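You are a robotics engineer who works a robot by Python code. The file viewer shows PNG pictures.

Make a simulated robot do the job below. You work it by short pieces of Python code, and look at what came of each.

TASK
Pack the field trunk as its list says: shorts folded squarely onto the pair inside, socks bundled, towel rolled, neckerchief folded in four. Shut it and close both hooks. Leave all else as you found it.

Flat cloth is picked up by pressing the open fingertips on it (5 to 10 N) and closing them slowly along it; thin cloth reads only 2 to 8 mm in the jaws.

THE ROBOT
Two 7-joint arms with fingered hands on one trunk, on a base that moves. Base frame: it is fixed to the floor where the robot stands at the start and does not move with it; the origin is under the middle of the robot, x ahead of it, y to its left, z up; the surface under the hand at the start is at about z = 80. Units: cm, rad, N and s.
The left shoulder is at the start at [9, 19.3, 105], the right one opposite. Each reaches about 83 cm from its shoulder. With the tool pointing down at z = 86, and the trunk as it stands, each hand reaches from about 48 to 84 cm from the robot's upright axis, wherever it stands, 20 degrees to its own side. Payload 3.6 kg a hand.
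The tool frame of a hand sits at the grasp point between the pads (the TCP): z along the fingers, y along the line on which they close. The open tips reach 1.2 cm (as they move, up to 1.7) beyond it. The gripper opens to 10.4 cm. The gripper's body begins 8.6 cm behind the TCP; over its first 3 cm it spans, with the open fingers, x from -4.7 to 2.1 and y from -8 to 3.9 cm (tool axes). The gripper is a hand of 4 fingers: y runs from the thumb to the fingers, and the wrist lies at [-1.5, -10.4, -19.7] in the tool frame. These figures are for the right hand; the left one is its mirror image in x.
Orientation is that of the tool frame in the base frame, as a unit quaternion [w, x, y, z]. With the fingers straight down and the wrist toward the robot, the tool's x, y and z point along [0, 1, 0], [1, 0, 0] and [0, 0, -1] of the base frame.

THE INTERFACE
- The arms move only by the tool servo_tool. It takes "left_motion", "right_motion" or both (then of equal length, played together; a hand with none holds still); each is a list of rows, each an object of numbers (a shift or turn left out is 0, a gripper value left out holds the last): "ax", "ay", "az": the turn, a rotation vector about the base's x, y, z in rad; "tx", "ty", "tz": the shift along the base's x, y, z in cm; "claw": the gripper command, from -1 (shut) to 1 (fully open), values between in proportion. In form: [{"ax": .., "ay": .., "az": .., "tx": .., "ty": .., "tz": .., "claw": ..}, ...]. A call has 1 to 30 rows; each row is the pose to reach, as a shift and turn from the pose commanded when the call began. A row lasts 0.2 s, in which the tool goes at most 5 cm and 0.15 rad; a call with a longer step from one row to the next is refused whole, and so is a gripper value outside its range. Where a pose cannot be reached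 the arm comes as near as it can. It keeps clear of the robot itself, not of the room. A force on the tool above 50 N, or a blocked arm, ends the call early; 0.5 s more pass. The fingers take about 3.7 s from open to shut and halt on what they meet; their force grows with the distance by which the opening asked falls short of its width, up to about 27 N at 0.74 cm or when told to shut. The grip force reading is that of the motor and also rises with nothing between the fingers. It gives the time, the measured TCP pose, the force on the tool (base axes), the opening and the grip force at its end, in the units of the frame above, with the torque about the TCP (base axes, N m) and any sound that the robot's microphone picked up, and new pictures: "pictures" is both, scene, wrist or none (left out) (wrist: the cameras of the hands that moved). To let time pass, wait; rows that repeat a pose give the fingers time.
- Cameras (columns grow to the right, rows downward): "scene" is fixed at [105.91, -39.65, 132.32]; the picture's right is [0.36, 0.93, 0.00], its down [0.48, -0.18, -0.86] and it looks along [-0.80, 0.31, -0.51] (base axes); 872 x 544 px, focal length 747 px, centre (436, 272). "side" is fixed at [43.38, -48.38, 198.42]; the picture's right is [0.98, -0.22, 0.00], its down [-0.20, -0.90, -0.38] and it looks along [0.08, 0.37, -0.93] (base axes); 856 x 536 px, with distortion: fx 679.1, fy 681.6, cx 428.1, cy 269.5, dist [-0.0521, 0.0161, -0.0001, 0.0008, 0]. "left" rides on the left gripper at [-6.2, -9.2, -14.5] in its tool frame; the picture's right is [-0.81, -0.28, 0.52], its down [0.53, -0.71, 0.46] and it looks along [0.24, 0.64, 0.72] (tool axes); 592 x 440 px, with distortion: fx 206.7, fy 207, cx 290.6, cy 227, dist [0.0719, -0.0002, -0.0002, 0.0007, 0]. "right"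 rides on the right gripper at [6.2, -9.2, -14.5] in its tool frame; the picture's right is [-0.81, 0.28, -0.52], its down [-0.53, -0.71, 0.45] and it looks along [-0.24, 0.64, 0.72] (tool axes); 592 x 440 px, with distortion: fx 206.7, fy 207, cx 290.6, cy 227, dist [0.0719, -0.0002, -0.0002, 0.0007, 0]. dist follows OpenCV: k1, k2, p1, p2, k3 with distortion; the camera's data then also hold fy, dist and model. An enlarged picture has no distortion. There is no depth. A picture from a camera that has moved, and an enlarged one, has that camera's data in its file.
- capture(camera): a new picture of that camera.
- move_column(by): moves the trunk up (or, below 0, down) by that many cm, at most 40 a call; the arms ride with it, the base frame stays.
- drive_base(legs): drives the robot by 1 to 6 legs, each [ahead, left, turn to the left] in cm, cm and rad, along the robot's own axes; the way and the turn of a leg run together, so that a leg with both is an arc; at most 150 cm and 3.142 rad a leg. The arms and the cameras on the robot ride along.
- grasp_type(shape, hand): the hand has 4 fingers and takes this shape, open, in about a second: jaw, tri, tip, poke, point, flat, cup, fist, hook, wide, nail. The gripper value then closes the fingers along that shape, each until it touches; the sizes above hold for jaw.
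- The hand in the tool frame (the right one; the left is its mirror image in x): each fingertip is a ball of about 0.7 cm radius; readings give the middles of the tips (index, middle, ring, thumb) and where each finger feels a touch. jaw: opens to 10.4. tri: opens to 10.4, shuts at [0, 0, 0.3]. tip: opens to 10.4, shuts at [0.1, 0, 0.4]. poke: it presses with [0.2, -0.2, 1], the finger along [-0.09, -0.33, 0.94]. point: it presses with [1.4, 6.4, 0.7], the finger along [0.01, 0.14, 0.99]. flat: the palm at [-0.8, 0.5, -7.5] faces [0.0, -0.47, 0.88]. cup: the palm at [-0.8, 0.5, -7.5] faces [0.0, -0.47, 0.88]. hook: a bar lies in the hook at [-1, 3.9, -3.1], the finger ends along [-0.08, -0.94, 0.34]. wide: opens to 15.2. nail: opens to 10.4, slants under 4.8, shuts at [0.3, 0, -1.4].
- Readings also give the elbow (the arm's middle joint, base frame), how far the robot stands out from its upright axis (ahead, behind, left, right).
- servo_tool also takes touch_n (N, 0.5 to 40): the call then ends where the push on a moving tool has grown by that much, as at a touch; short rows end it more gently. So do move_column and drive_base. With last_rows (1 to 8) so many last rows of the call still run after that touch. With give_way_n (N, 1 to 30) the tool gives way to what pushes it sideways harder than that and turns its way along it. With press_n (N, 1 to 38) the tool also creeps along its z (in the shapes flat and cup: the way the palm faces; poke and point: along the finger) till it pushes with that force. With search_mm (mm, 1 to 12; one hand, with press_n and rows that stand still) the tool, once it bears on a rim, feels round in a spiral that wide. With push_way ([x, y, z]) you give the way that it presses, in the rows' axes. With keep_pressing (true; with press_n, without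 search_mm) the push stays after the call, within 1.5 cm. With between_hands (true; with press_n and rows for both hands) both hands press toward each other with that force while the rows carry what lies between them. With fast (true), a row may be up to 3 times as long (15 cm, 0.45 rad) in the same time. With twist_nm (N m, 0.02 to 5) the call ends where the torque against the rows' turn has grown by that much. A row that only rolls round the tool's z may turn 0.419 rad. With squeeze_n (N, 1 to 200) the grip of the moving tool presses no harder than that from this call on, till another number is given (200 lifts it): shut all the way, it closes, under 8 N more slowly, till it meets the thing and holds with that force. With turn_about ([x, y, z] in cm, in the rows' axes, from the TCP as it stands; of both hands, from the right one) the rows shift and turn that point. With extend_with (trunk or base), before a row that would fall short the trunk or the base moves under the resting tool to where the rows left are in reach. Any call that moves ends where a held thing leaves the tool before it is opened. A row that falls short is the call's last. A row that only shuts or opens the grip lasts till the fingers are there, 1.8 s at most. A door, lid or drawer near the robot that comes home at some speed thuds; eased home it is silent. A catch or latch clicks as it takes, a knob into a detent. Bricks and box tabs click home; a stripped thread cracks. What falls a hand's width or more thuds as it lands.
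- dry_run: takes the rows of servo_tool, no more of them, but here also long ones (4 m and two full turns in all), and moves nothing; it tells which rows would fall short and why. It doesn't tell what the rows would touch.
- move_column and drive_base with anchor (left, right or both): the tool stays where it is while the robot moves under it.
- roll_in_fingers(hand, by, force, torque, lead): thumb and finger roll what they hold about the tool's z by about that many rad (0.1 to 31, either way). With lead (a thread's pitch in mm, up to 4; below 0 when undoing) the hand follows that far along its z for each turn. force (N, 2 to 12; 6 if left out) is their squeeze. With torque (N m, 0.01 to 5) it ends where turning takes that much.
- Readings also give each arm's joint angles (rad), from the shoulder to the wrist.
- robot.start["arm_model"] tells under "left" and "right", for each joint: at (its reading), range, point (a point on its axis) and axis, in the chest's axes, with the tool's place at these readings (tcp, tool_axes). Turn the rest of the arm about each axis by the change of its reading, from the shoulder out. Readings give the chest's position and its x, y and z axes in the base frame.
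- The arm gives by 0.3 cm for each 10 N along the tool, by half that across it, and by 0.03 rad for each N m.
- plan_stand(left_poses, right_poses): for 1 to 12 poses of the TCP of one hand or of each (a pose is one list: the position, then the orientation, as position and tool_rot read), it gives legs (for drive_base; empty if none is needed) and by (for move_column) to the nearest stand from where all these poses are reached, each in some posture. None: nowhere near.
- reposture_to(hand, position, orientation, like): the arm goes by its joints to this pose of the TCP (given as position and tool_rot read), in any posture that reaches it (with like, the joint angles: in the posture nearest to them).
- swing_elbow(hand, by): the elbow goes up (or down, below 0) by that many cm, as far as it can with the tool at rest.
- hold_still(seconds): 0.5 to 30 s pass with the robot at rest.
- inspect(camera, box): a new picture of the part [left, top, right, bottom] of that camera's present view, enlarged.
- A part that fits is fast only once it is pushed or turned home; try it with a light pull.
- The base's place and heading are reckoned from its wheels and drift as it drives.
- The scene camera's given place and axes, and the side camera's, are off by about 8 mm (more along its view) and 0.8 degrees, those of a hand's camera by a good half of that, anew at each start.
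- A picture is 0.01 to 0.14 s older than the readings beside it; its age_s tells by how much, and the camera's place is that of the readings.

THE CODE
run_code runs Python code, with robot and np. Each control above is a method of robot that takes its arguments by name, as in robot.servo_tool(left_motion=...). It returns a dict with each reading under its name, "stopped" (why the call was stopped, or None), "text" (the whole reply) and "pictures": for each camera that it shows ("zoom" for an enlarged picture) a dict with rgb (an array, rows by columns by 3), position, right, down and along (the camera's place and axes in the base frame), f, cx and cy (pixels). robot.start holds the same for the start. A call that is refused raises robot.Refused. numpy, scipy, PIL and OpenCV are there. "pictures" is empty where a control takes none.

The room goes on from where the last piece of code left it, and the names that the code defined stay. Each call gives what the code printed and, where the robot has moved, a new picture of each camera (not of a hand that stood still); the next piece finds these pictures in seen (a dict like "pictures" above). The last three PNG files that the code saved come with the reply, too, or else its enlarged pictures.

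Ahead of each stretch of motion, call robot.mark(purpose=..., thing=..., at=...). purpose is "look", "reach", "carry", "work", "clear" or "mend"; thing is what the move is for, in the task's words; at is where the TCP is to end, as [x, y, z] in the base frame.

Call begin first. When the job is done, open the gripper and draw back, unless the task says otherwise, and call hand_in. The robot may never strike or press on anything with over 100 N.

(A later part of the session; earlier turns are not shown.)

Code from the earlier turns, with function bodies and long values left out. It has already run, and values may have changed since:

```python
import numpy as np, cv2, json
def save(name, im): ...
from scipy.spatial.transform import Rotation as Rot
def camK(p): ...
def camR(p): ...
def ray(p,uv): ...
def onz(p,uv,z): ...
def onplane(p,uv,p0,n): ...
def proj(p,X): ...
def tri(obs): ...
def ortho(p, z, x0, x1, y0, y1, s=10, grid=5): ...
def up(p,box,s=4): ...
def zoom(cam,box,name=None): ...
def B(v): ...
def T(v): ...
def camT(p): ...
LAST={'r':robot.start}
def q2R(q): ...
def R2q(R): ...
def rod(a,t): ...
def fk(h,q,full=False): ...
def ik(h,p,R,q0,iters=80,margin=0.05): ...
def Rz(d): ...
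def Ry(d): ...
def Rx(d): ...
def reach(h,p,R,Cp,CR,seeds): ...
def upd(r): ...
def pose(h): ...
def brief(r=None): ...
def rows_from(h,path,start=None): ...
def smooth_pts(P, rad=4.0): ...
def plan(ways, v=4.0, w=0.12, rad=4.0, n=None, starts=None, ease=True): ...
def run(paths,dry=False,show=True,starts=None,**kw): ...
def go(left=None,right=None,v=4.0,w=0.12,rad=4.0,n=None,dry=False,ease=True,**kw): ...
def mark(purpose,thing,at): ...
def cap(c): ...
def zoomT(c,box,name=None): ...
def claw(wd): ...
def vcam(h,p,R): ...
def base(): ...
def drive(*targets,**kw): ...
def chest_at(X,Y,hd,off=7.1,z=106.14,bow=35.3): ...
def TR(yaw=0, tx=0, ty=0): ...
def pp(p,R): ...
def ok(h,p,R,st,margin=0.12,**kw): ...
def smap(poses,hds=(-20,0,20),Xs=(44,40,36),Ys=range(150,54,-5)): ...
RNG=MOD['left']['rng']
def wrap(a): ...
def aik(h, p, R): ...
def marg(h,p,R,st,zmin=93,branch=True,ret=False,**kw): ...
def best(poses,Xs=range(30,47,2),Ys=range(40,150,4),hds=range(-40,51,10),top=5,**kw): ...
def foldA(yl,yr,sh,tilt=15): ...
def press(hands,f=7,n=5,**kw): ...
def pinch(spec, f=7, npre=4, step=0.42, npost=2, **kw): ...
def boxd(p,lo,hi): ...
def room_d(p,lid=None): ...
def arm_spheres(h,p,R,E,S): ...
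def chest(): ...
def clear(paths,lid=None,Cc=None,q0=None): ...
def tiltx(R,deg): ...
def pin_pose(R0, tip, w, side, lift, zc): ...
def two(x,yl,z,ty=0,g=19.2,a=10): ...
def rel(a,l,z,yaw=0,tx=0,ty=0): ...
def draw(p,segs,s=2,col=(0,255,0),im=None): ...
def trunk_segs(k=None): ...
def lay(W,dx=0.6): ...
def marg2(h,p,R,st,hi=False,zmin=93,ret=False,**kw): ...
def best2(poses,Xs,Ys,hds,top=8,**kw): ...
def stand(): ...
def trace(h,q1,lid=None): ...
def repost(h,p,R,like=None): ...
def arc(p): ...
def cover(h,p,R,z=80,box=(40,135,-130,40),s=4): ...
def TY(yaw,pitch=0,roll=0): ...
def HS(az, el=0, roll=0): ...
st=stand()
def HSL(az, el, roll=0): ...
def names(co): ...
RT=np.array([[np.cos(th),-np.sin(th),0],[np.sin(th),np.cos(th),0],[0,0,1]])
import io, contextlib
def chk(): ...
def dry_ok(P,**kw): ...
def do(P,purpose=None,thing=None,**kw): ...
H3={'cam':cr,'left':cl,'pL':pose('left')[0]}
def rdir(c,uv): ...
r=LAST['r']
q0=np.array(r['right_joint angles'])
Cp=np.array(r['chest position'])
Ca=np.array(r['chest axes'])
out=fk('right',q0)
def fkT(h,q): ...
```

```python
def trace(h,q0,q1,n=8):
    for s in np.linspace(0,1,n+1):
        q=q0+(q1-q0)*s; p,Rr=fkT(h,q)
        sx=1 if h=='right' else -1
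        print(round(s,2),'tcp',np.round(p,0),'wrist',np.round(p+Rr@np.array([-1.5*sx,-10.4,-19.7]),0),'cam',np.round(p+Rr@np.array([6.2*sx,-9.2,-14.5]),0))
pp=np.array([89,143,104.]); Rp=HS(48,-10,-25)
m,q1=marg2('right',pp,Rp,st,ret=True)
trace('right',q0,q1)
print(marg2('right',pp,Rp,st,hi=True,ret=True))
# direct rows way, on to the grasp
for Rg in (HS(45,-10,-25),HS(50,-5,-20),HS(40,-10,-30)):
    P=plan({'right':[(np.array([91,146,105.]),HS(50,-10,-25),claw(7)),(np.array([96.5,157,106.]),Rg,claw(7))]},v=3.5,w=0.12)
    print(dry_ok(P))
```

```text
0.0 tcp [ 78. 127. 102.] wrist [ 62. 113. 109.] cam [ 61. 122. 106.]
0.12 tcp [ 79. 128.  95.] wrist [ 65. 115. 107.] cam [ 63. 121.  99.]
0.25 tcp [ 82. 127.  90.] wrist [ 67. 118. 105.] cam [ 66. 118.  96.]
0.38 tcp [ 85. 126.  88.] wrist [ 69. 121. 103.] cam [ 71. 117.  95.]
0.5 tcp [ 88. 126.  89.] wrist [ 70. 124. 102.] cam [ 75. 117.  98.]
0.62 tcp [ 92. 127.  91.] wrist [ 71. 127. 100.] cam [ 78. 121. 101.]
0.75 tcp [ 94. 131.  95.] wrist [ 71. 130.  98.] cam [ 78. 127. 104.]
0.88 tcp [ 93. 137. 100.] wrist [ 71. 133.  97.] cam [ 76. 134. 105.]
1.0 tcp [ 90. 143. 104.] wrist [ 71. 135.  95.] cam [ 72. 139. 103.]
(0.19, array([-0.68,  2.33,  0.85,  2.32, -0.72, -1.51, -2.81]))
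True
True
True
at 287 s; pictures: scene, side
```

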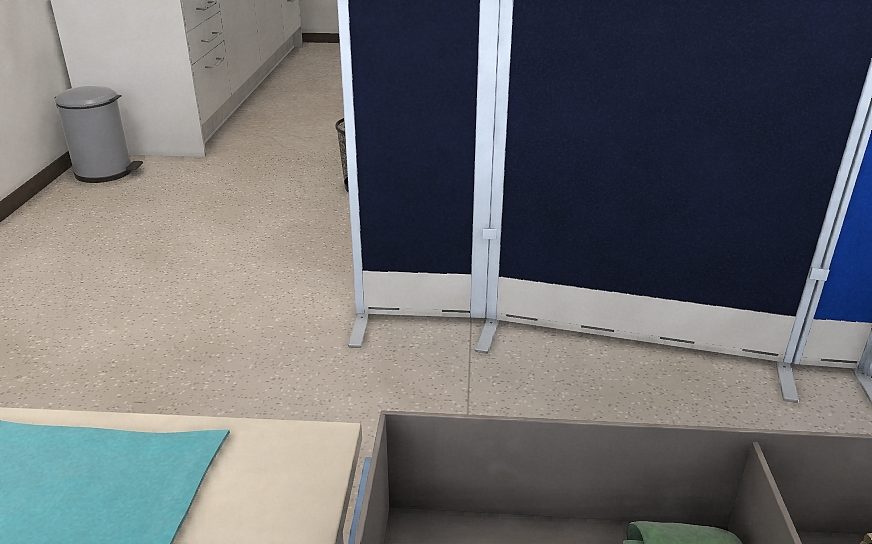

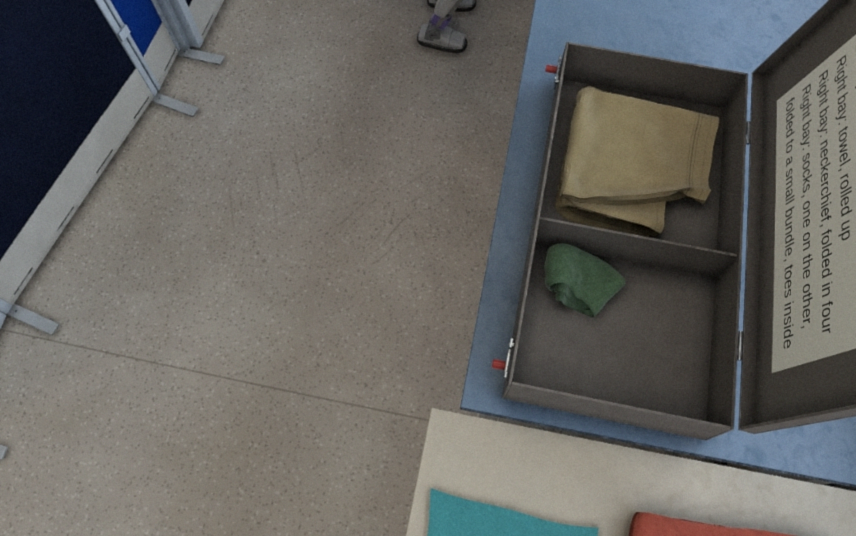

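```python
W=[(np.array([91,146,105.]),HS(50,-10,-25),claw(7)),(np.array([96.5,157,106.]),HS(45,-10,-25),claw(7)),
   (np.array([100,146,116.]),TY(30,65,30),-1),(np.array([103,138,122.]),TY(10,60,10),-1),(np.array([100,138,100.]),TY(0,40,0),-1),(np.array([88,138,84.]),TY(0,15,0),-1)]
for k in range(3,7):
    P=plan({'right':W[:k]},v=9,w=0.3); print(k,len(P['right']),dry_ok(P))
print(np.round(TY(30,65,30),2)); print(np.round(HS(45,-10,-25),2))
```

```text
dry: right hand would fall short: row 9, 10, 11 (row 9: joint 5 at its end (1 is at the shoulder); short by 2.3 cm and 0.14 rad; the last pose is in reach with the trunk moved by 5.0 cm; with extend_with the robot looks for a place from which the rows are in reach)
right fingertips at the last pose, as now bent (base frame): [[153.1, 90.7, 118.6], [152.9, 89.2, 117.8], [152.5, 87.7, 117.3], [150.2, 93.2, 113.3]]

3 11 False
dry: right hand would fall short: row 10, 11, 12, 13 (row 10: joint 5 at its end (1 is at the shoulder); short by 4.3 cm and 0.262 rad; another posture of the arm reaches the last pose; with extend_with the robot looks for a place from which the rows are in reach)
right fingertips at the last pose, as now bent (base frame): [[152.7, 82.7, 124.6], [152.2, 81.1, 124.4], [151.4, 79.5, 124.3], [149.6, 84.0, 119.0]]

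4 13 False
dry: right hand would fall short: row 9, 10, 11, 12, 13, 14, 15 (row 9: joint 5 at its end (1 is at the shoulder); short by 1.2 cm and 0.07 rad; another posture of the arm reaches the last pose; with extend_with the robot looks for a place from which the rows are in reach)
right fingertips at the last pose, as now bent (base frame): [[150.8, 83.8, 101.7], [150.1, 82.2, 101.7], [149.3, 80.7, 102.0], [145.9, 85.3, 97.7]]

5 15 False
dry: right hand would fall short: row 9, 10, 11, 12, 13, 14, 15, 16, 17 (row 9: joint 5 at its end (1 is at the shoulder); short by 2.1 cm and 0.122 rad; another posture of the arm reaches the last pose; with extend_with the robot looks for a place from which the rows are in reach)
right fingertips at the last pose, as now bent (base frame): [[140.3, 88.5, 84.4], [139.6, 87.0, 84.4], [138.9, 85.4, 84.7], [134.3, 90.6, 82.9]]

6 17 False
[[-0.25  0.57  0.78]
 [ 0.86 -0.25  0.45]
 [ 0.45  0.78 -0.42]]
[[-0.41  0.59  0.7 ]
 [ 0.19 -0.69  0.7 ]
 [ 0.89  0.42  0.17]]
at 287 s; pictures: scene, side
```

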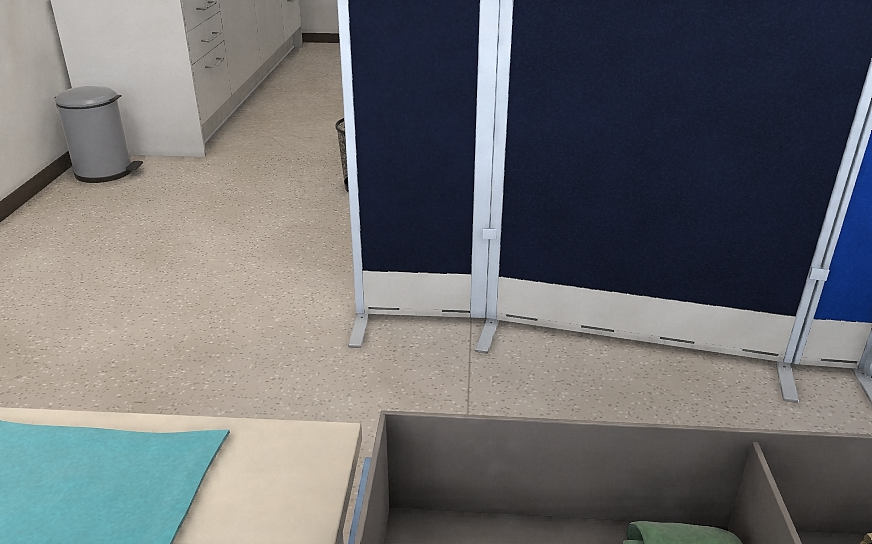

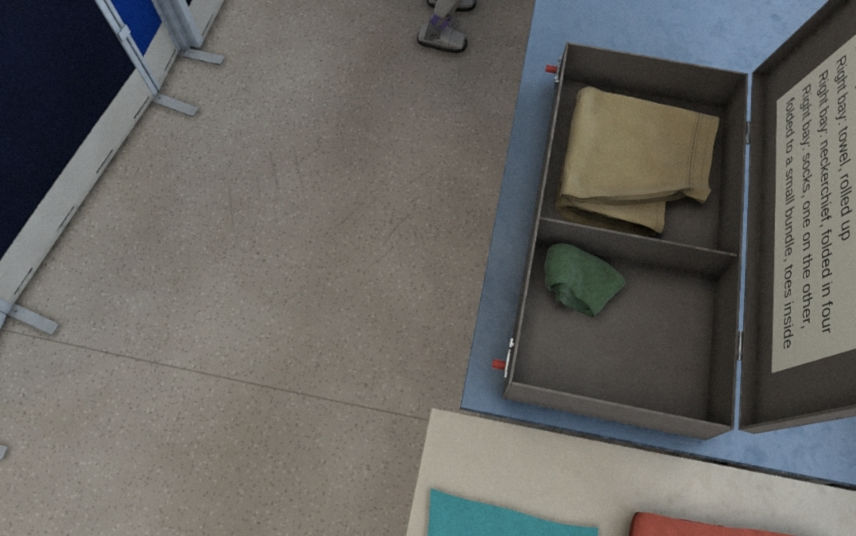

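```python
pp=np.array([89,141,104.]); Rp=HS(45,-5,-35)
m,q1=marg2('right',pp,Rp,st,ret=True); print(m,q1)
chk(); mark('reach','towel',pp)
try:
    repost('right',pp,Rp,like=list(q1))
except robot.Refused as e:
    print('refused',e)
brief()
cr=cap('right'); H4={'cam':cr}
save('a.png',up(cr,(0,0,592,440),2))
```

```text
0.13 [ 1.52  1.01 -1.2   2.33 -0.85 -1.01  2.87]
refused it found no way there; nothing moved
L T [106.05 158.49 126.98] y [-0.21  0.73  0.66] z [ 0.89  0.42 -0.18] F [-0.12  0.27  0.6 ] w 0.14 ff 27.2 q [ 2.61 -0.01 -1.68  0.98  0.09 -1.91  2.18]
R T [ 78.06 127.01 101.99] y [0.56 0.43 0.71] z [ 0.56  0.43 -0.71] F [ 0.82 -0.84 -0.2 ] w 4.9 ff 0.0 q [ 2.2   1.88 -1.44  2.4   2.32 -0.3  -0.65]
t 280.9 base T [ 34.72 152.37] hd -2.3 chest [ 42.53 151.78 106.17] bow 35.3 col [-27.9, 25.8]
   > left joints allow a turn about the tool's z of: [3.665, -0.524]
at 287 s; pictures: scene, side, a.png
```

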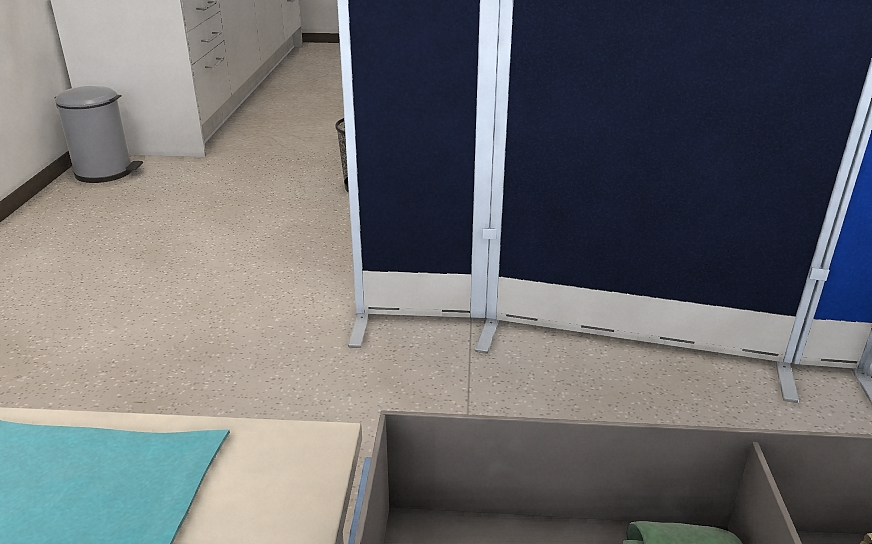

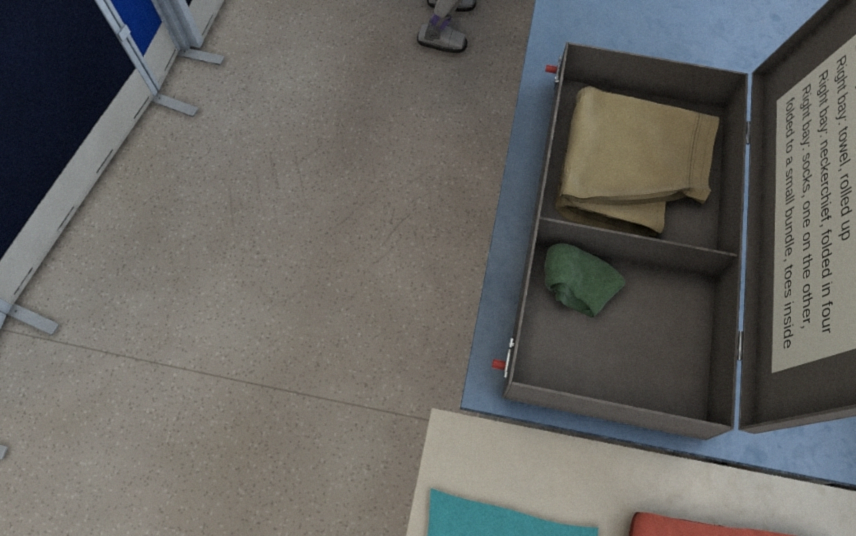

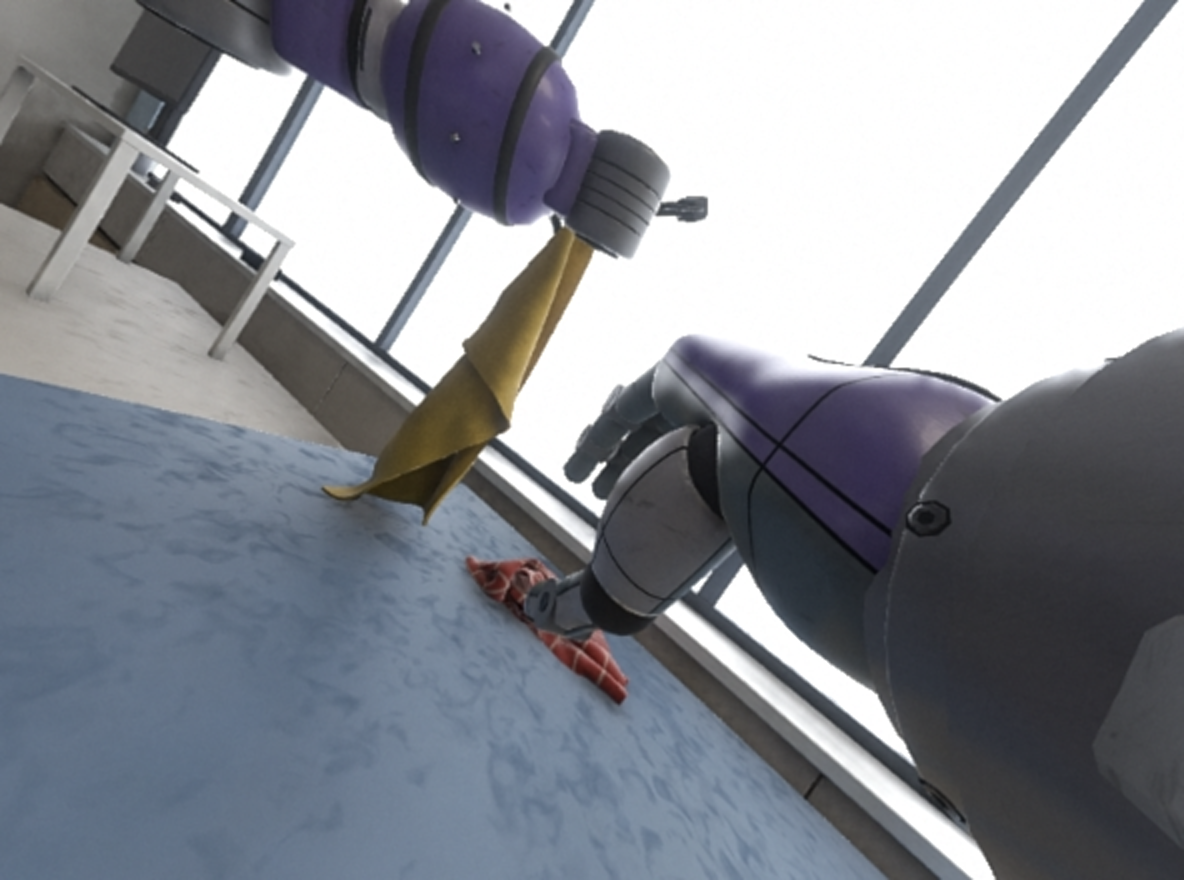

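```python
Bp=np.array([96.5,157,106.]); nrm=np.array([np.cos(np.radians(288)),np.sin(np.radians(288)),0])
res=[]
for az in (25,35,45,55):
  for el in (-10,5,20):
    for ro in (-35,-20,0):
        Rr=HS(az,el,ro); m,q=marg2('right',Bp,Rr,st,ret=True)
        pre=Bp-9*Rr[:,2]; m2,q2=marg2('right',pre,Rr,st,ret=True)
        res.append((m,m2,az,el,ro,round(np.degrees(np.arccos(Rr[:,1]@nrm))),q,q2))
for x in sorted(res,key=lambda x:-min(x[0],x[1]))[:16]: print(x[:6],np.round(x[6],1),np.round(x[7],1) if x[7] is not None else None)
```

```text
(0.38, 0.31, 55, -10, -20, 38) [ 2.5  0.3 -2.2  1.9 -0.4 -1.4 -2.6] [ 2.5  0.6 -2.2  2.2 -0.6 -1.4 -2.7]
(0.53, 0.29, 55, 20, 0, 37) [ 1.8  0.3 -0.9  2.   0.3 -1.4  2.2] [ 1.7  0.4 -0.7  2.2  0.4 -1.6  2.1]
(0.28, 0.33, 35, -10, -35, 36) [ 1.8  0.3 -1.4  1.8 -0.8 -1.4  2.7] [ 1.8  0.5 -1.5  2.2 -0.9 -1.6  2.7]
(0.52, 0.27, 55, 5, -35, 51) [ 1.8  0.5 -1.2  2.  -0.4 -0.8  2.5] [ 1.6  0.8 -1.1  2.2 -0.4 -0.8  2.4]
(0.44, 0.26, 45, 20, 0, 27) [ 2.   0.3 -1.2  2.   0.3 -1.6  2.5] [ 2.   0.5 -1.   2.3  0.4 -1.7  2.5]
(0.51, 0.26, 55, 20, -35, 58) [ 1.8  0.5 -1.   2.   0.1 -0.9  1.9] [ 1.7  0.7 -0.8  2.2  0.3 -1.   1.8]
(0.33, 0.25, 45, -10, -20, 30) [ 2.5  0.2 -2.2  1.9 -0.2 -1.6 -2.7] [ 2.5  0.4 -2.3  2.2 -0.4 -1.8 -2.7]
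(0.5, 0.25, 55, 20, -20, 47) [ 1.7  0.4 -0.9  2.   0.1 -1.2  2. ] [ 1.7  0.6 -0.7  2.3  0.3 -1.3  1.9]
(0.45, 0.24, 55, -10, 0, 37) [ 2.5  0.4 -2.   2.  -0.2 -1.2 -2.6] [ 2.3  0.8 -1.9  2.3 -0.3 -1.2 -2.7]
(0.29, 0.23, 55, -10, -35, 44) [ 2.5  0.3 -2.3  1.9 -0.6 -1.5 -2.7] [ 2.5  0.6 -2.3  2.1 -0.8 -1.5 -2.8]
(0.41, 0.22, 35, 20, -20, 30) [ 1.8  0.2 -1.   2.  -0.2 -1.6  2.1] [ 2.3  0.5 -1.4  2.3  0.3 -1.8  2.6]
(0.5, 0.22, 55, 5, -20, 43) [ 1.7  0.5 -1.1  2.  -0.2 -1.   2.5] [ 1.7  0.8 -1.1  2.3 -0.1 -1.   2.5]
(0.44, 0.21, 25, 5, -35, 36) [ 1.8  0.2 -1.3  1.9 -0.6 -1.6  2.3] [ 1.8  0.3 -1.3  2.3 -0.6 -1.8  2.2]
(0.23, 0.2, 35, -10, -20, 24) [ 2.5  0.1 -2.2  1.9 -0.1 -1.8 -2.8] [ 1.8  0.5 -1.5  2.2 -0.7 -1.7  2.8]
(0.44, 0.2, 45, -10, 0, 27) [ 2.5  0.3 -2.   2.  -0.  -1.5 -2.6] [ 2.3  0.6 -1.9  2.3 -0.2 -1.6 -2.8]
(0.5, 0.2, 45, 20, -20, 38) [ 1.7  0.3 -1.   2.  -0.  -1.4  2.1] [ 1.7  0.5 -0.8  2.3  0.1 -1.6  2. ]
at 287 s; pictures: none, as the robot has not moved
```

```python
for pp,Rp in [((90,143,104),HS(38,12,-30)),((89,141,102),HS(40,20,-35))]:
    pp=np.array(pp,float); m,q1=marg2('right',pp,Rp,st,ret=True); print(m,q1); trace('right',q0,q1,5)
```

```text
0.08 [ 1.58  0.85 -1.05  2.43 -0.26 -1.26  2.3 ]
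0.0 tcp [ 78. 127. 102.] wrist [ 62. 113. 109.] cam [ 61. 122. 106.]
0.2 tcp [ 78. 132.  95.] wrist [ 66. 117. 108.] cam [ 63. 126. 104.]
0.4 tcp [ 80. 134.  91.] wrist [ 68. 122. 106.] cam [ 66. 131. 103.]
0.6 tcp [ 85. 137.  91.] wrist [ 70. 127. 104.] cam [ 70. 136. 102.]
0.8 tcp [ 89. 141.  95.] wrist [ 70. 132. 103.] cam [ 73. 141. 103.]
1.0 tcp [ 91. 143. 104.] wrist [ 69. 137. 102.] cam [ 73. 143. 108.]
0.05 [ 1.48  0.98 -0.92  2.47 -0.11 -1.12  2.13]
0.0 tcp [ 78. 127. 102.] wrist [ 62. 113. 109.] cam [ 61. 122. 106.]
0.2 tcp [ 78. 131.  96.] wrist [ 65. 117. 108.] cam [ 63. 125. 105.]
0.4 tcp [ 80. 134.  92.] wrist [ 68. 121. 106.] cam [ 65. 130. 103.]
0.6 tcp [ 83. 136.  91.] wrist [ 69. 126. 105.] cam [ 68. 135. 102.]
0.8 tcp [ 87. 139.  95.] wrist [ 69. 130. 103.] cam [ 71. 139. 103.]
1.0 tcp [ 90. 141. 102.] wrist [ 69. 133. 102.] cam [ 72. 140. 107.]
at 287 s; pictures: none, as the robot has not moved
```

```python
def dry_txt(P):
    buf=io.StringIO()
    with contextlib.redirect_stdout(buf): run(P,dry=True)
    return buf.getvalue().split('\n')[0][:230]
tail=[(np.array([92,149,105.]),HS(42,8,-28),claw(7)),(np.array([96.5,157,106.]),HS(40,8,-28),claw(7)),
   (np.array([100,146,116.]),TY(20,65,20),-1),(np.array([103,138,122.]),TY(5,60,5),-1),(np.array([100,138,100.]),TY(0,40,0),-1),(np.array([88,138,84.]),TY(0,15,0),-1)]
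for mid in [((90,132,103),TY(10,65,10)),((91,133,103),TY(0,70,20)),((92,135,103),HS(20,15,-55)),((92,135,103),HS(25,20,-40)),((90,132,101),TY(0,45,0))]:
    W=[(np.array(mid[0],float),mid[1],claw(6))]+tail
    P=plan({'right':W},v=9,w=0.3); print(mid[0],np.round(mid[1][:,2],2),len(P['right']),dry_txt(P))
```

```text
(90, 132, 103) [ 0.89  0.16 -0.42] 17 dry: right hand would fall short: row 3, 8, 9, 10, 11, 12, 13, 14, 15, 16, 17 (row 3: joint 4 at its end (1 is at the shoulder); short by 5.1 cm and 0.262 rad; another posture of the arm reaches the last pose; with extend_with the
(91, 133, 103) [ 0.94  0.   -0.34] 18 dry: right hand would fall short: row 2, 3, 4, 5, 6, 7, 9, 10, 11, 12, 13, 14, 15, 16, 17, 18 (row 2: joint 4 at its end (1 is at the shoulder); short by 1.2 cm and 0.087 rad; another posture of the arm reaches the last pose; with
(92, 135, 103) [ 0.91  0.33 -0.26] 17 dry: right hand would fall short: row 9, 10, 11, 12, 13, 14, 15, 16, 17 (row 9: joint 5 at its end (1 is at the shoulder); short by 2.7 cm and 0.14 rad; another posture of the arm reaches the last pose; with extend_with the robot 
(92, 135, 103) [ 0.85  0.4  -0.34] 17 dry: right hand would fall short: row 5, 6, 7, 8, 9, 10, 11, 12, 13, 14, 15, 16, 17 (row 5: joint 4, 5 at its end (1 is at the shoulder); short by 3.8 cm and 0.157 rad; another posture of the arm reaches the last pose; with extend
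(90, 132, 101) [ 0.71  0.   -0.71] 18 dry: right hand would fall short: row 3, 11, 12, 13 (row 3: joint 4 at its end (1 is at the shoulder); short by 5.6 cm and 0.279 rad; another posture of the arm reaches the last pose; with extend_with the robot looks for a place f
at 287 s; pictures: scene, side
```

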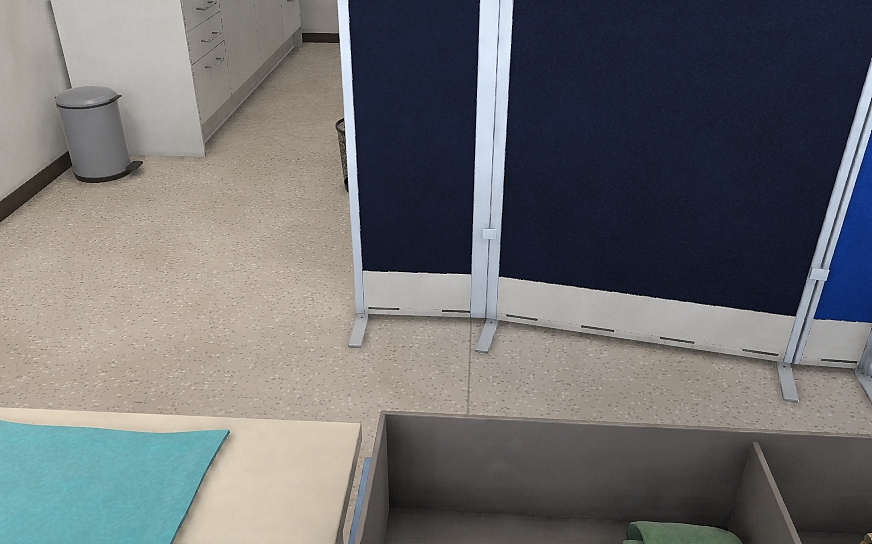

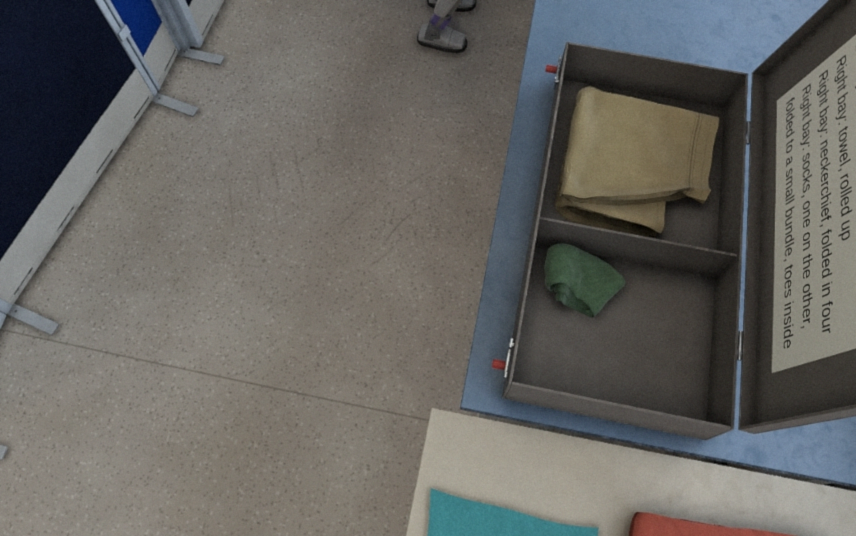

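```python
from scipy.optimize import minimize
pg=np.array([91,147,105.]); Rg=HS(42,8,-28)
def costq(q):
    p,Rr=fkT('right',q)
    zs=[fkT('right',q0+(q-q0)*s)[0][2] for s in (0.2,0.35,0.5,0.65,0.8)]
    sink=min(p[2],102)-min(zs)
    ang=np.linalg.norm(Rot.from_matrix(Rr@Rg.T).as_rotvec())
    pen=max(0,sink-3.8)**2*3+max(0,q[3]-2.3)**2*2000+max(0,q[5]+0.45)**2*500+max(0,abs(q[4])-0.9)**2*200+max(0,q[1]-1.35)**2*200+max(0,p[1]-144)**2
    return 0.05*np.sum((p-pg)**2)+15*ang**2+pen
rs=minimize(costq,np.array([1.7,1.0,-1.1,2.2,-0.2,-0.7,2.1]),method='Nelder-Mead',options=dict(maxfev=1500,xatol=1e-2,fatol=1e-2))
q1=rs.x; print(np.round(q1,2),rs.fun); trace('right',q0,q1,5); p1,R1=fkT('right',q1); print(np.round(R1,2),np.round(Rg,2))
```

```text
[ 1.76  1.02 -1.11  2.21 -0.19 -0.57  2.55] 2.6248104404820145
0.0 tcp [ 78. 127. 102.] wrist [ 62. 113. 109.] cam [ 61. 122. 106.]
0.2 tcp [ 81. 130.  99.] wrist [ 66. 115. 108.] cam [ 64. 124. 106.]
0.4 tcp [ 84. 132.  98.] wrist [ 69. 119. 107.] cam [ 68. 128. 106.]
0.6 tcp [ 88. 136.  99.] wrist [ 72. 122. 106.] cam [ 72. 132. 107.]
0.8 tcp [ 92. 140. 102.] wrist [ 74. 126. 105.] cam [ 75. 135. 108.]
1.0 tcp [ 93. 144. 108.] wrist [ 76. 130. 104.] cam [ 76. 137. 110.]
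[[-0.39  0.78  0.49]
 [ 0.36 -0.36  0.86]
 [ 0.84  0.52 -0.14]] [[-0.22  0.64  0.74]
 [ 0.43 -0.61  0.66]
 [ 0.87  0.46 -0.14]]
at 287 s; pictures: none, as the robot has not moved
```

```python
pp=p1-np.array([0.5,0.3,0.8])
chk(); mark('reach','towel',pp)
try:
    repost('right',pp,R1,like=list(q1))
except robot.Refused as e:
    print('refused',e)
cr=cap('right'); H4={'cam':cr}
save('a.png',up(cr,(0,0,592,440),2))
```

```text
L T [106.02 158.51 126.99] y [-0.2   0.73  0.66] z [ 0.89  0.41 -0.18] F [-0.16  0.59  0.2 ] w 0.14 ff 27.1 q [ 2.61 -0.01 -1.68  0.99  0.09 -1.91  2.19]
R T [ 92.17 143.83 106.77] y [ 0.78 -0.36  0.52] z [ 0.49  0.86 -0.14] F [-0.37 -1.37 -0.2 ] w 4.9 ff 0.1 q [ 2.15  1.08 -1.61  2.23 -0.45 -0.64  2.96]
t 291.0 base T [ 34.72 152.37] hd -2.3 chest [ 42.51 151.79 106.18] bow 35.3 col [-27.9, 25.8]
at 291 s; pictures: scene, right, side, a.png
```

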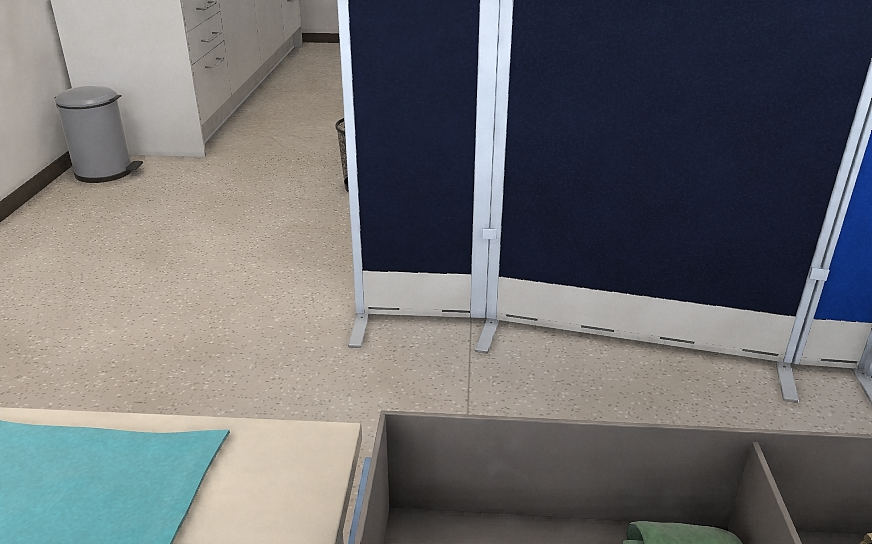

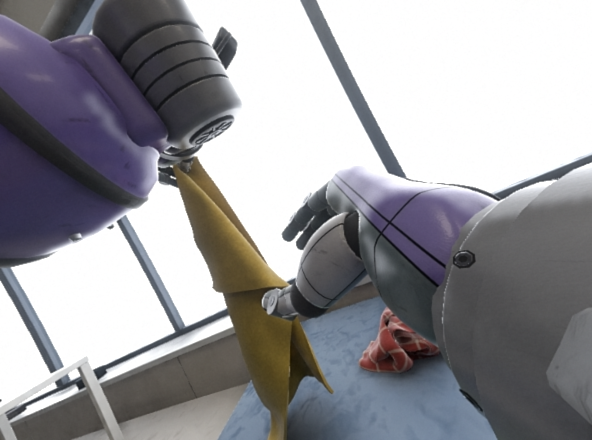

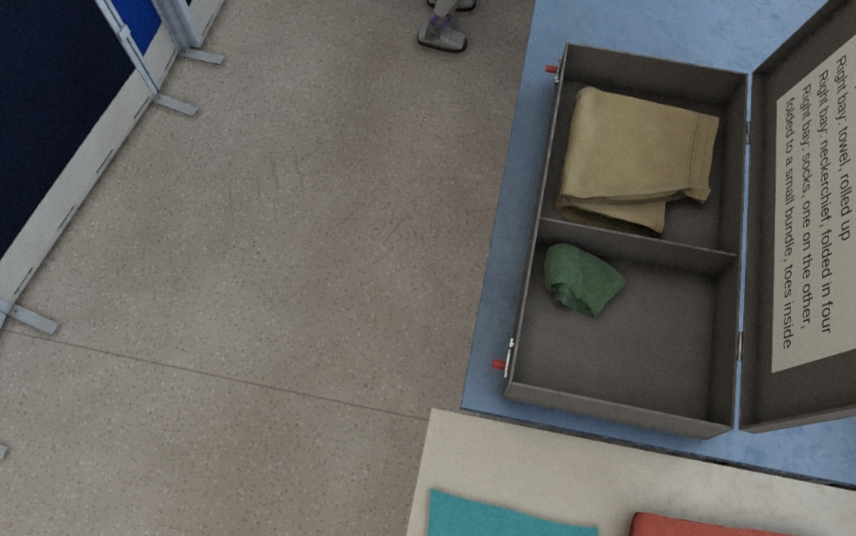

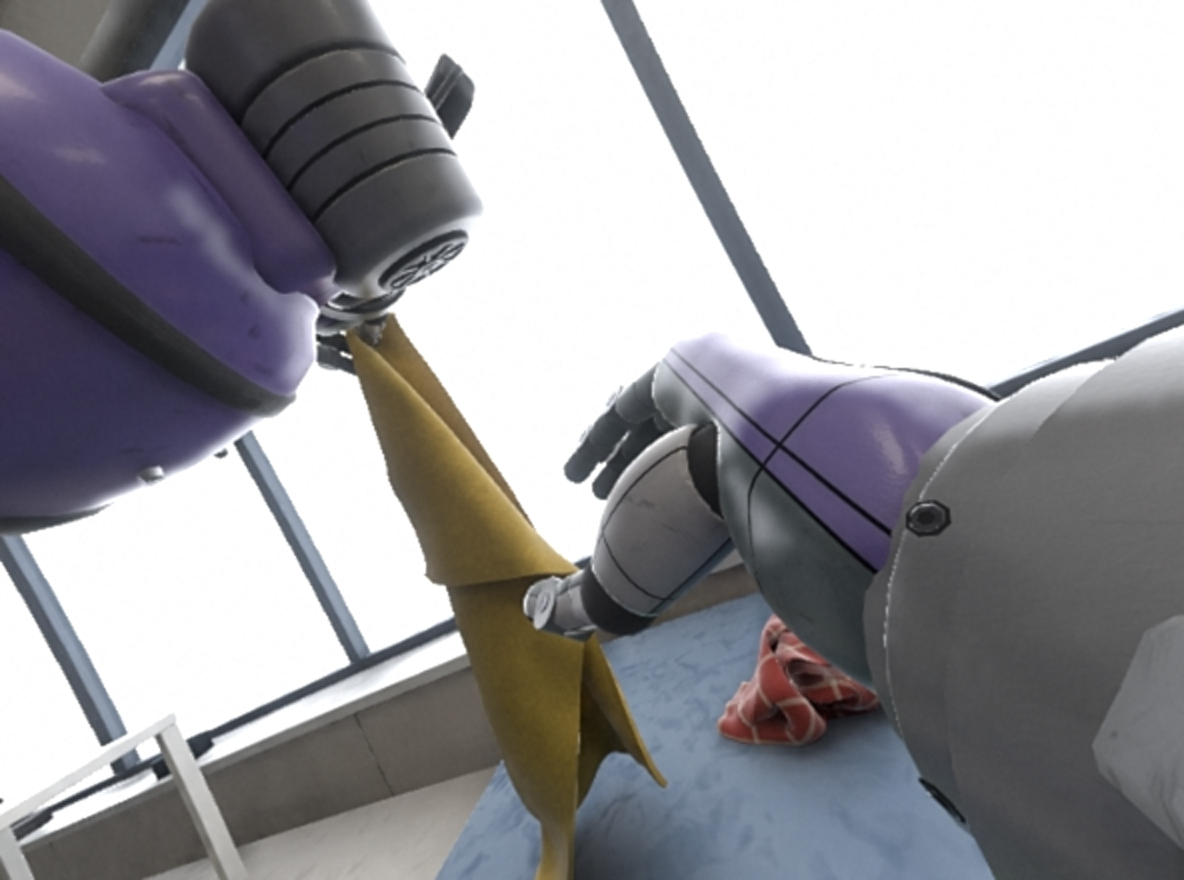

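```python
z=zoomT('right',[180,230,310,330],'z2.png'); H4['z2']=z
print(z['f'],z['cx'],z['cy'])
```

```text
935.6 497.8 -13.6
at 291 s; pictures: z2.png
```

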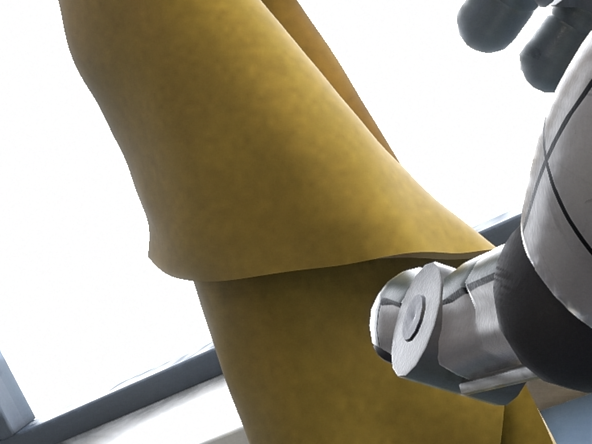

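```python
print('B',tri([(H3['z2'],(258,177)),(H4['z2'],(149,257))]))
print('kink',tri([(H3['z2'],(346,68)),(H4['z2'],(72,55))]))
# epipolar matches along edge BC
def polyray(c,pts,n=200):
    pts=np.array(pts,float); s=np.r_[0,np.cumsum(np.linalg.norm(np.diff(pts,axis=0),axis=1))]
    t=np.linspace(0,s[-1],n); return np.stack([np.interp(t,s,pts[:,0]),np.interp(t,s,pts[:,1])],1)
def match(c1,pts1,c2,poly2):
    P2=polyray(c2,poly2); out=[]
    for uv in pts1:
        best=min((tri([(c1,uv),(c2,u2)]) for u2 in P2),key=lambda x:np.sum(np.abs(x[1])))
        out.append(best); print(uv,np.round(best[0],1),np.round(best[1],2))
    return out
_=match(H3['z2'],[(258,190),(270,216),(300,262),(330,300),(350,340)],H4['z2'],[(149,257),(165,272),(195,280),(250,278),(330,267),(400,255),(450,252),(490,249)])
print()
_=match(H3['z2'],[(285,156),(320,110),(346,68),(385,30)],H4['z2'],[(149,257),(147,220),(130,165),(105,115),(72,55),(60,0)])
```

```text
B (array([109.4 , 168.93, 106.74]), [0.53, 0.53])
kink (array([ 89.42, 149.19, 112.01]), [0.35, 0.35])
(258, 190) [109.9 169.  106. ] [0.42 0.42]
(270, 216) [118.2 175.1 104.6] [0.01 0.01]
(300, 262) [114.3 166.8 103.2] [0.01 0.01]
(330, 300) [113.4 162.1 102.3] [0.01 0.01]
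(350, 340) [121.  164.2 100.2] [0. 0.]

(285, 156) [ 98.8 158.3 108. ] [0. 0.]
(320, 110) [ 92.3 151.8 110.1] [0. 0.]
(346, 68) [ 91.3 150.9 112. ] [0. 0.]
(385, 30) [ 96.1 154.8 115.4] [0.15 0.15]
at 291 s; pictures: none, as the robot has not moved
```

```python
cl=cap('left'); zl=zoomT('left',[150,280,330,440],'zl.png'); H4['zl']=zl
zr=zoomT('right',[140,150,330,330],'zr.png'); H4['zr']=zr
print(cl['position'],cr['position'])
pLn=pose('left')[0]
o=H4['z2']['position']; d=rdir(H4['z2'],(149,257))
for t in (20,23,26,29,32,35,38,42): 
    q=o+t*d; print(t,np.round(q,1),round(np.linalg.norm(q-pLn),1),np.round(proj(cl,q),0),np.round(proj(H3['z2'],q),0))
```

```text
[ 97.55 142.49 128.17] [ 75.49 136.95 109.45]
20 [ 90.2 150.5 108.4] 25.7 [[-11664.  12022.]] [[288. 133.]]
23 [ 92.4 152.5 108.2] 24.0 [[-1404.  2095.]] [[286. 141.]]
26 [ 94.6 154.6 108.1] 22.5 [[-356. 1025.]] [[284. 148.]]
29 [ 96.8 156.6 107.9] 21.3 [[-72. 728.]] [[282. 154.]]
32 [ 99.  158.6 107.8] 20.5 [[ 50. 600.]] [[280. 160.]]
35 [101.2 160.7 107.6] 20.1 [[118. 531.]] [[279. 164.]]
38 [103.4 162.7 107.4] 20.2 [[160. 487.]] [[277. 169.]]
42 [106.3 165.4 107.2] 20.9 [[198. 449.]] [[276. 174.]]
at 291 s; pictures: zl.png, zr.png
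```

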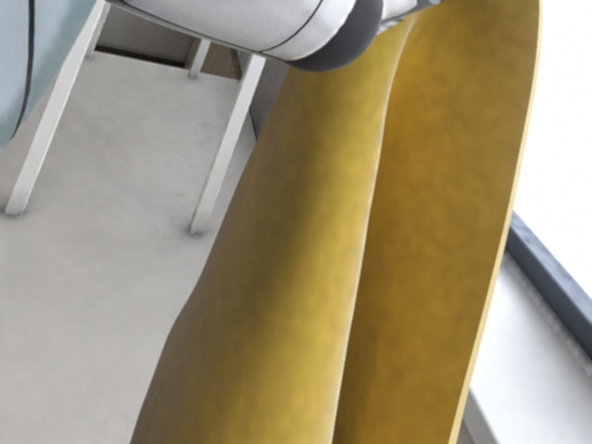

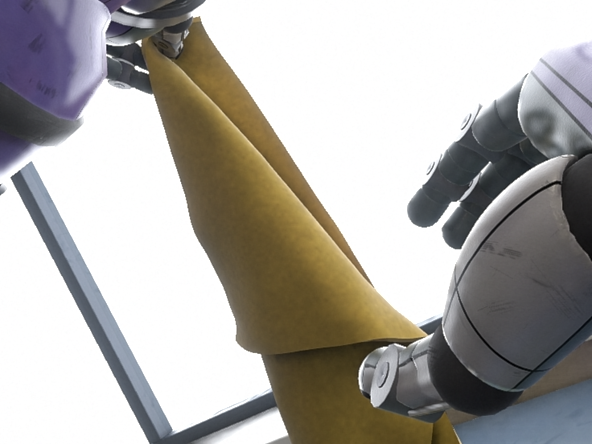

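```python
segs=[(pLn,o+t*d) for t in (22,29,36,43,50)]
for t in (22,29,36,43,50):
    q=o+t*d
    print(t,np.round(q,1),[np.round(proj(zl,pLn+(q-pLn)*s)[0],0) for s in (0.2,0.4,0.6,0.8)])
print('kink',tri([(zr,(192,228)),(zl,(170,332))]))
_=match(zl,[(275,105),(235,185),(200,280),(170,332),(135,440)],zr,[(143,45),(152,85),(165,130),(180,180),(192,228),(215,270),(230,305),(237,342)])
print('D corner', [np.round(proj(cr,np.array(v)),0) for v in [(106,158.5,81),(106,158.5,100)]])
print('D',tri([(H3['z'],(174,388)),(cr,(333,393))]))
print('fold',tri([(H3['z'],(253,298)),(cr,(300,318))]))
```

```text
22 [ 91.6 151.9 108.3] [array([311.,  92.]), array([126., 281.]), array([-172.,  582.]), array([-723., 1142.])]
29 [ 96.8 156.6 107.9] [array([338.,  87.]), array([217., 238.]), array([ 67., 423.]), array([-122.,  657.])]
36 [101.9 161.3 107.6] [array([361.,  83.]), array([281., 207.]), array([199., 335.]), array([114., 467.])]
43 [107.  166.1 107.2] [array([381.,  80.]), array([329., 185.]), array([282., 280.]), array([240., 366.])]
50 [112.2 170.8 106.8] [array([398.,  77.]), array([366., 167.]), array([340., 241.]), array([318., 302.])]
kink (array([102.77, 160.91, 115.11]), [0.22, 0.22])
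(275, 105) [103.3 159.9 121.8] [0. 0.]
(235, 185) [103.1 160.3 119.4] [0.01 0.01]
(200, 280) [103.5 161.7 115.9] [0. 0.]
(170, 332) [103.1 161.4 114.5] [0. 0.]
(135, 440) [103.2 161.5 111.5] [0. 0.]
D corner [array([[315., 421.]]), array([[261., 312.]])]
D (array([105.34, 153.64,  84.35]), [0.67, 0.67])
fold (array([ 96.86, 146.99, 101.04]), [0.86, 0.86])
at 291 s; pictures: none, as the robot has not moved
```

```python
pL,RL=pose('left')
P=plan({'left':[(np.array([106,158.5,120.]),HSL(22,-12,40),-1)],'right':[(np.array([93,142,98.5]),HS(52,12,-32),claw(7))]},v=2.5,w=0.1)
print(len(P['left']),dry_txt(P))
do(P,'mend','towel')
mark('mend','towel',(93,159,120))
drive((21.5,152.4,-2.3))
cr=cap('right'); cl=cap('left'); H5={'cam':cr,'left':cl}
save('a.png',up(cr,(0,0,592,440),2))
```

```text
6 dry: every row is in reach
L T [106.01 158.49 120.03] y [-0.17  0.76  0.63] z [ 0.91  0.37 -0.2 ] F [-0.18 -0.08  0.9 ] w 0.14 ff 27.0 q [ 2.52  0.07 -1.72  1.18  0.1  -2.    2.33]
R T [ 92.99 141.97  98.5 ] y [ 0.74 -0.44  0.52] z [ 0.6   0.77 -0.21] F [-0.   -1.21  0.  ] w 6.77 ff 0.1 q [ 1.69  1.05 -1.33  2.22 -0.55 -0.75  2.75]
t 292.8 base T [ 34.72 152.37] hd -2.3 chest [ 42.5  151.79 106.24] bow 35.3 col [-27.9, 25.8]
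   > left joints allow a turn about the tool's z of: [5.061, -1.047]
   > right joints allow a turn about the tool's z of: [2.094, -0.524]
legs [[-13.215, -0.505, -0.0]]
L T [ 92.9  158.45 119.98] y [-0.17  0.76  0.63] z [ 0.91  0.37 -0.2 ] F [-0.34  0.51  0.4 ] w 0.14 ff 27.4 q [ 2.52  0.07 -1.72  1.18  0.1  -2.    2.33]
R T [ 79.9  141.97  98.48] y [ 0.74 -0.44  0.52] z [ 0.6   0.77 -0.21] F [-0.32 -1.24 -0.1 ] w 6.77 ff 0.1 q [ 1.69  1.05 -1.34  2.22 -0.55 -0.75  2.75]
t 294.9 base T [ 22.43 152.12] hd -2.5 chest [ 29.43 151.85 106.24] bow 35.3 col [-27.9, 25.7]
at 296 s; pictures: scene, right, left, side, a.png
```

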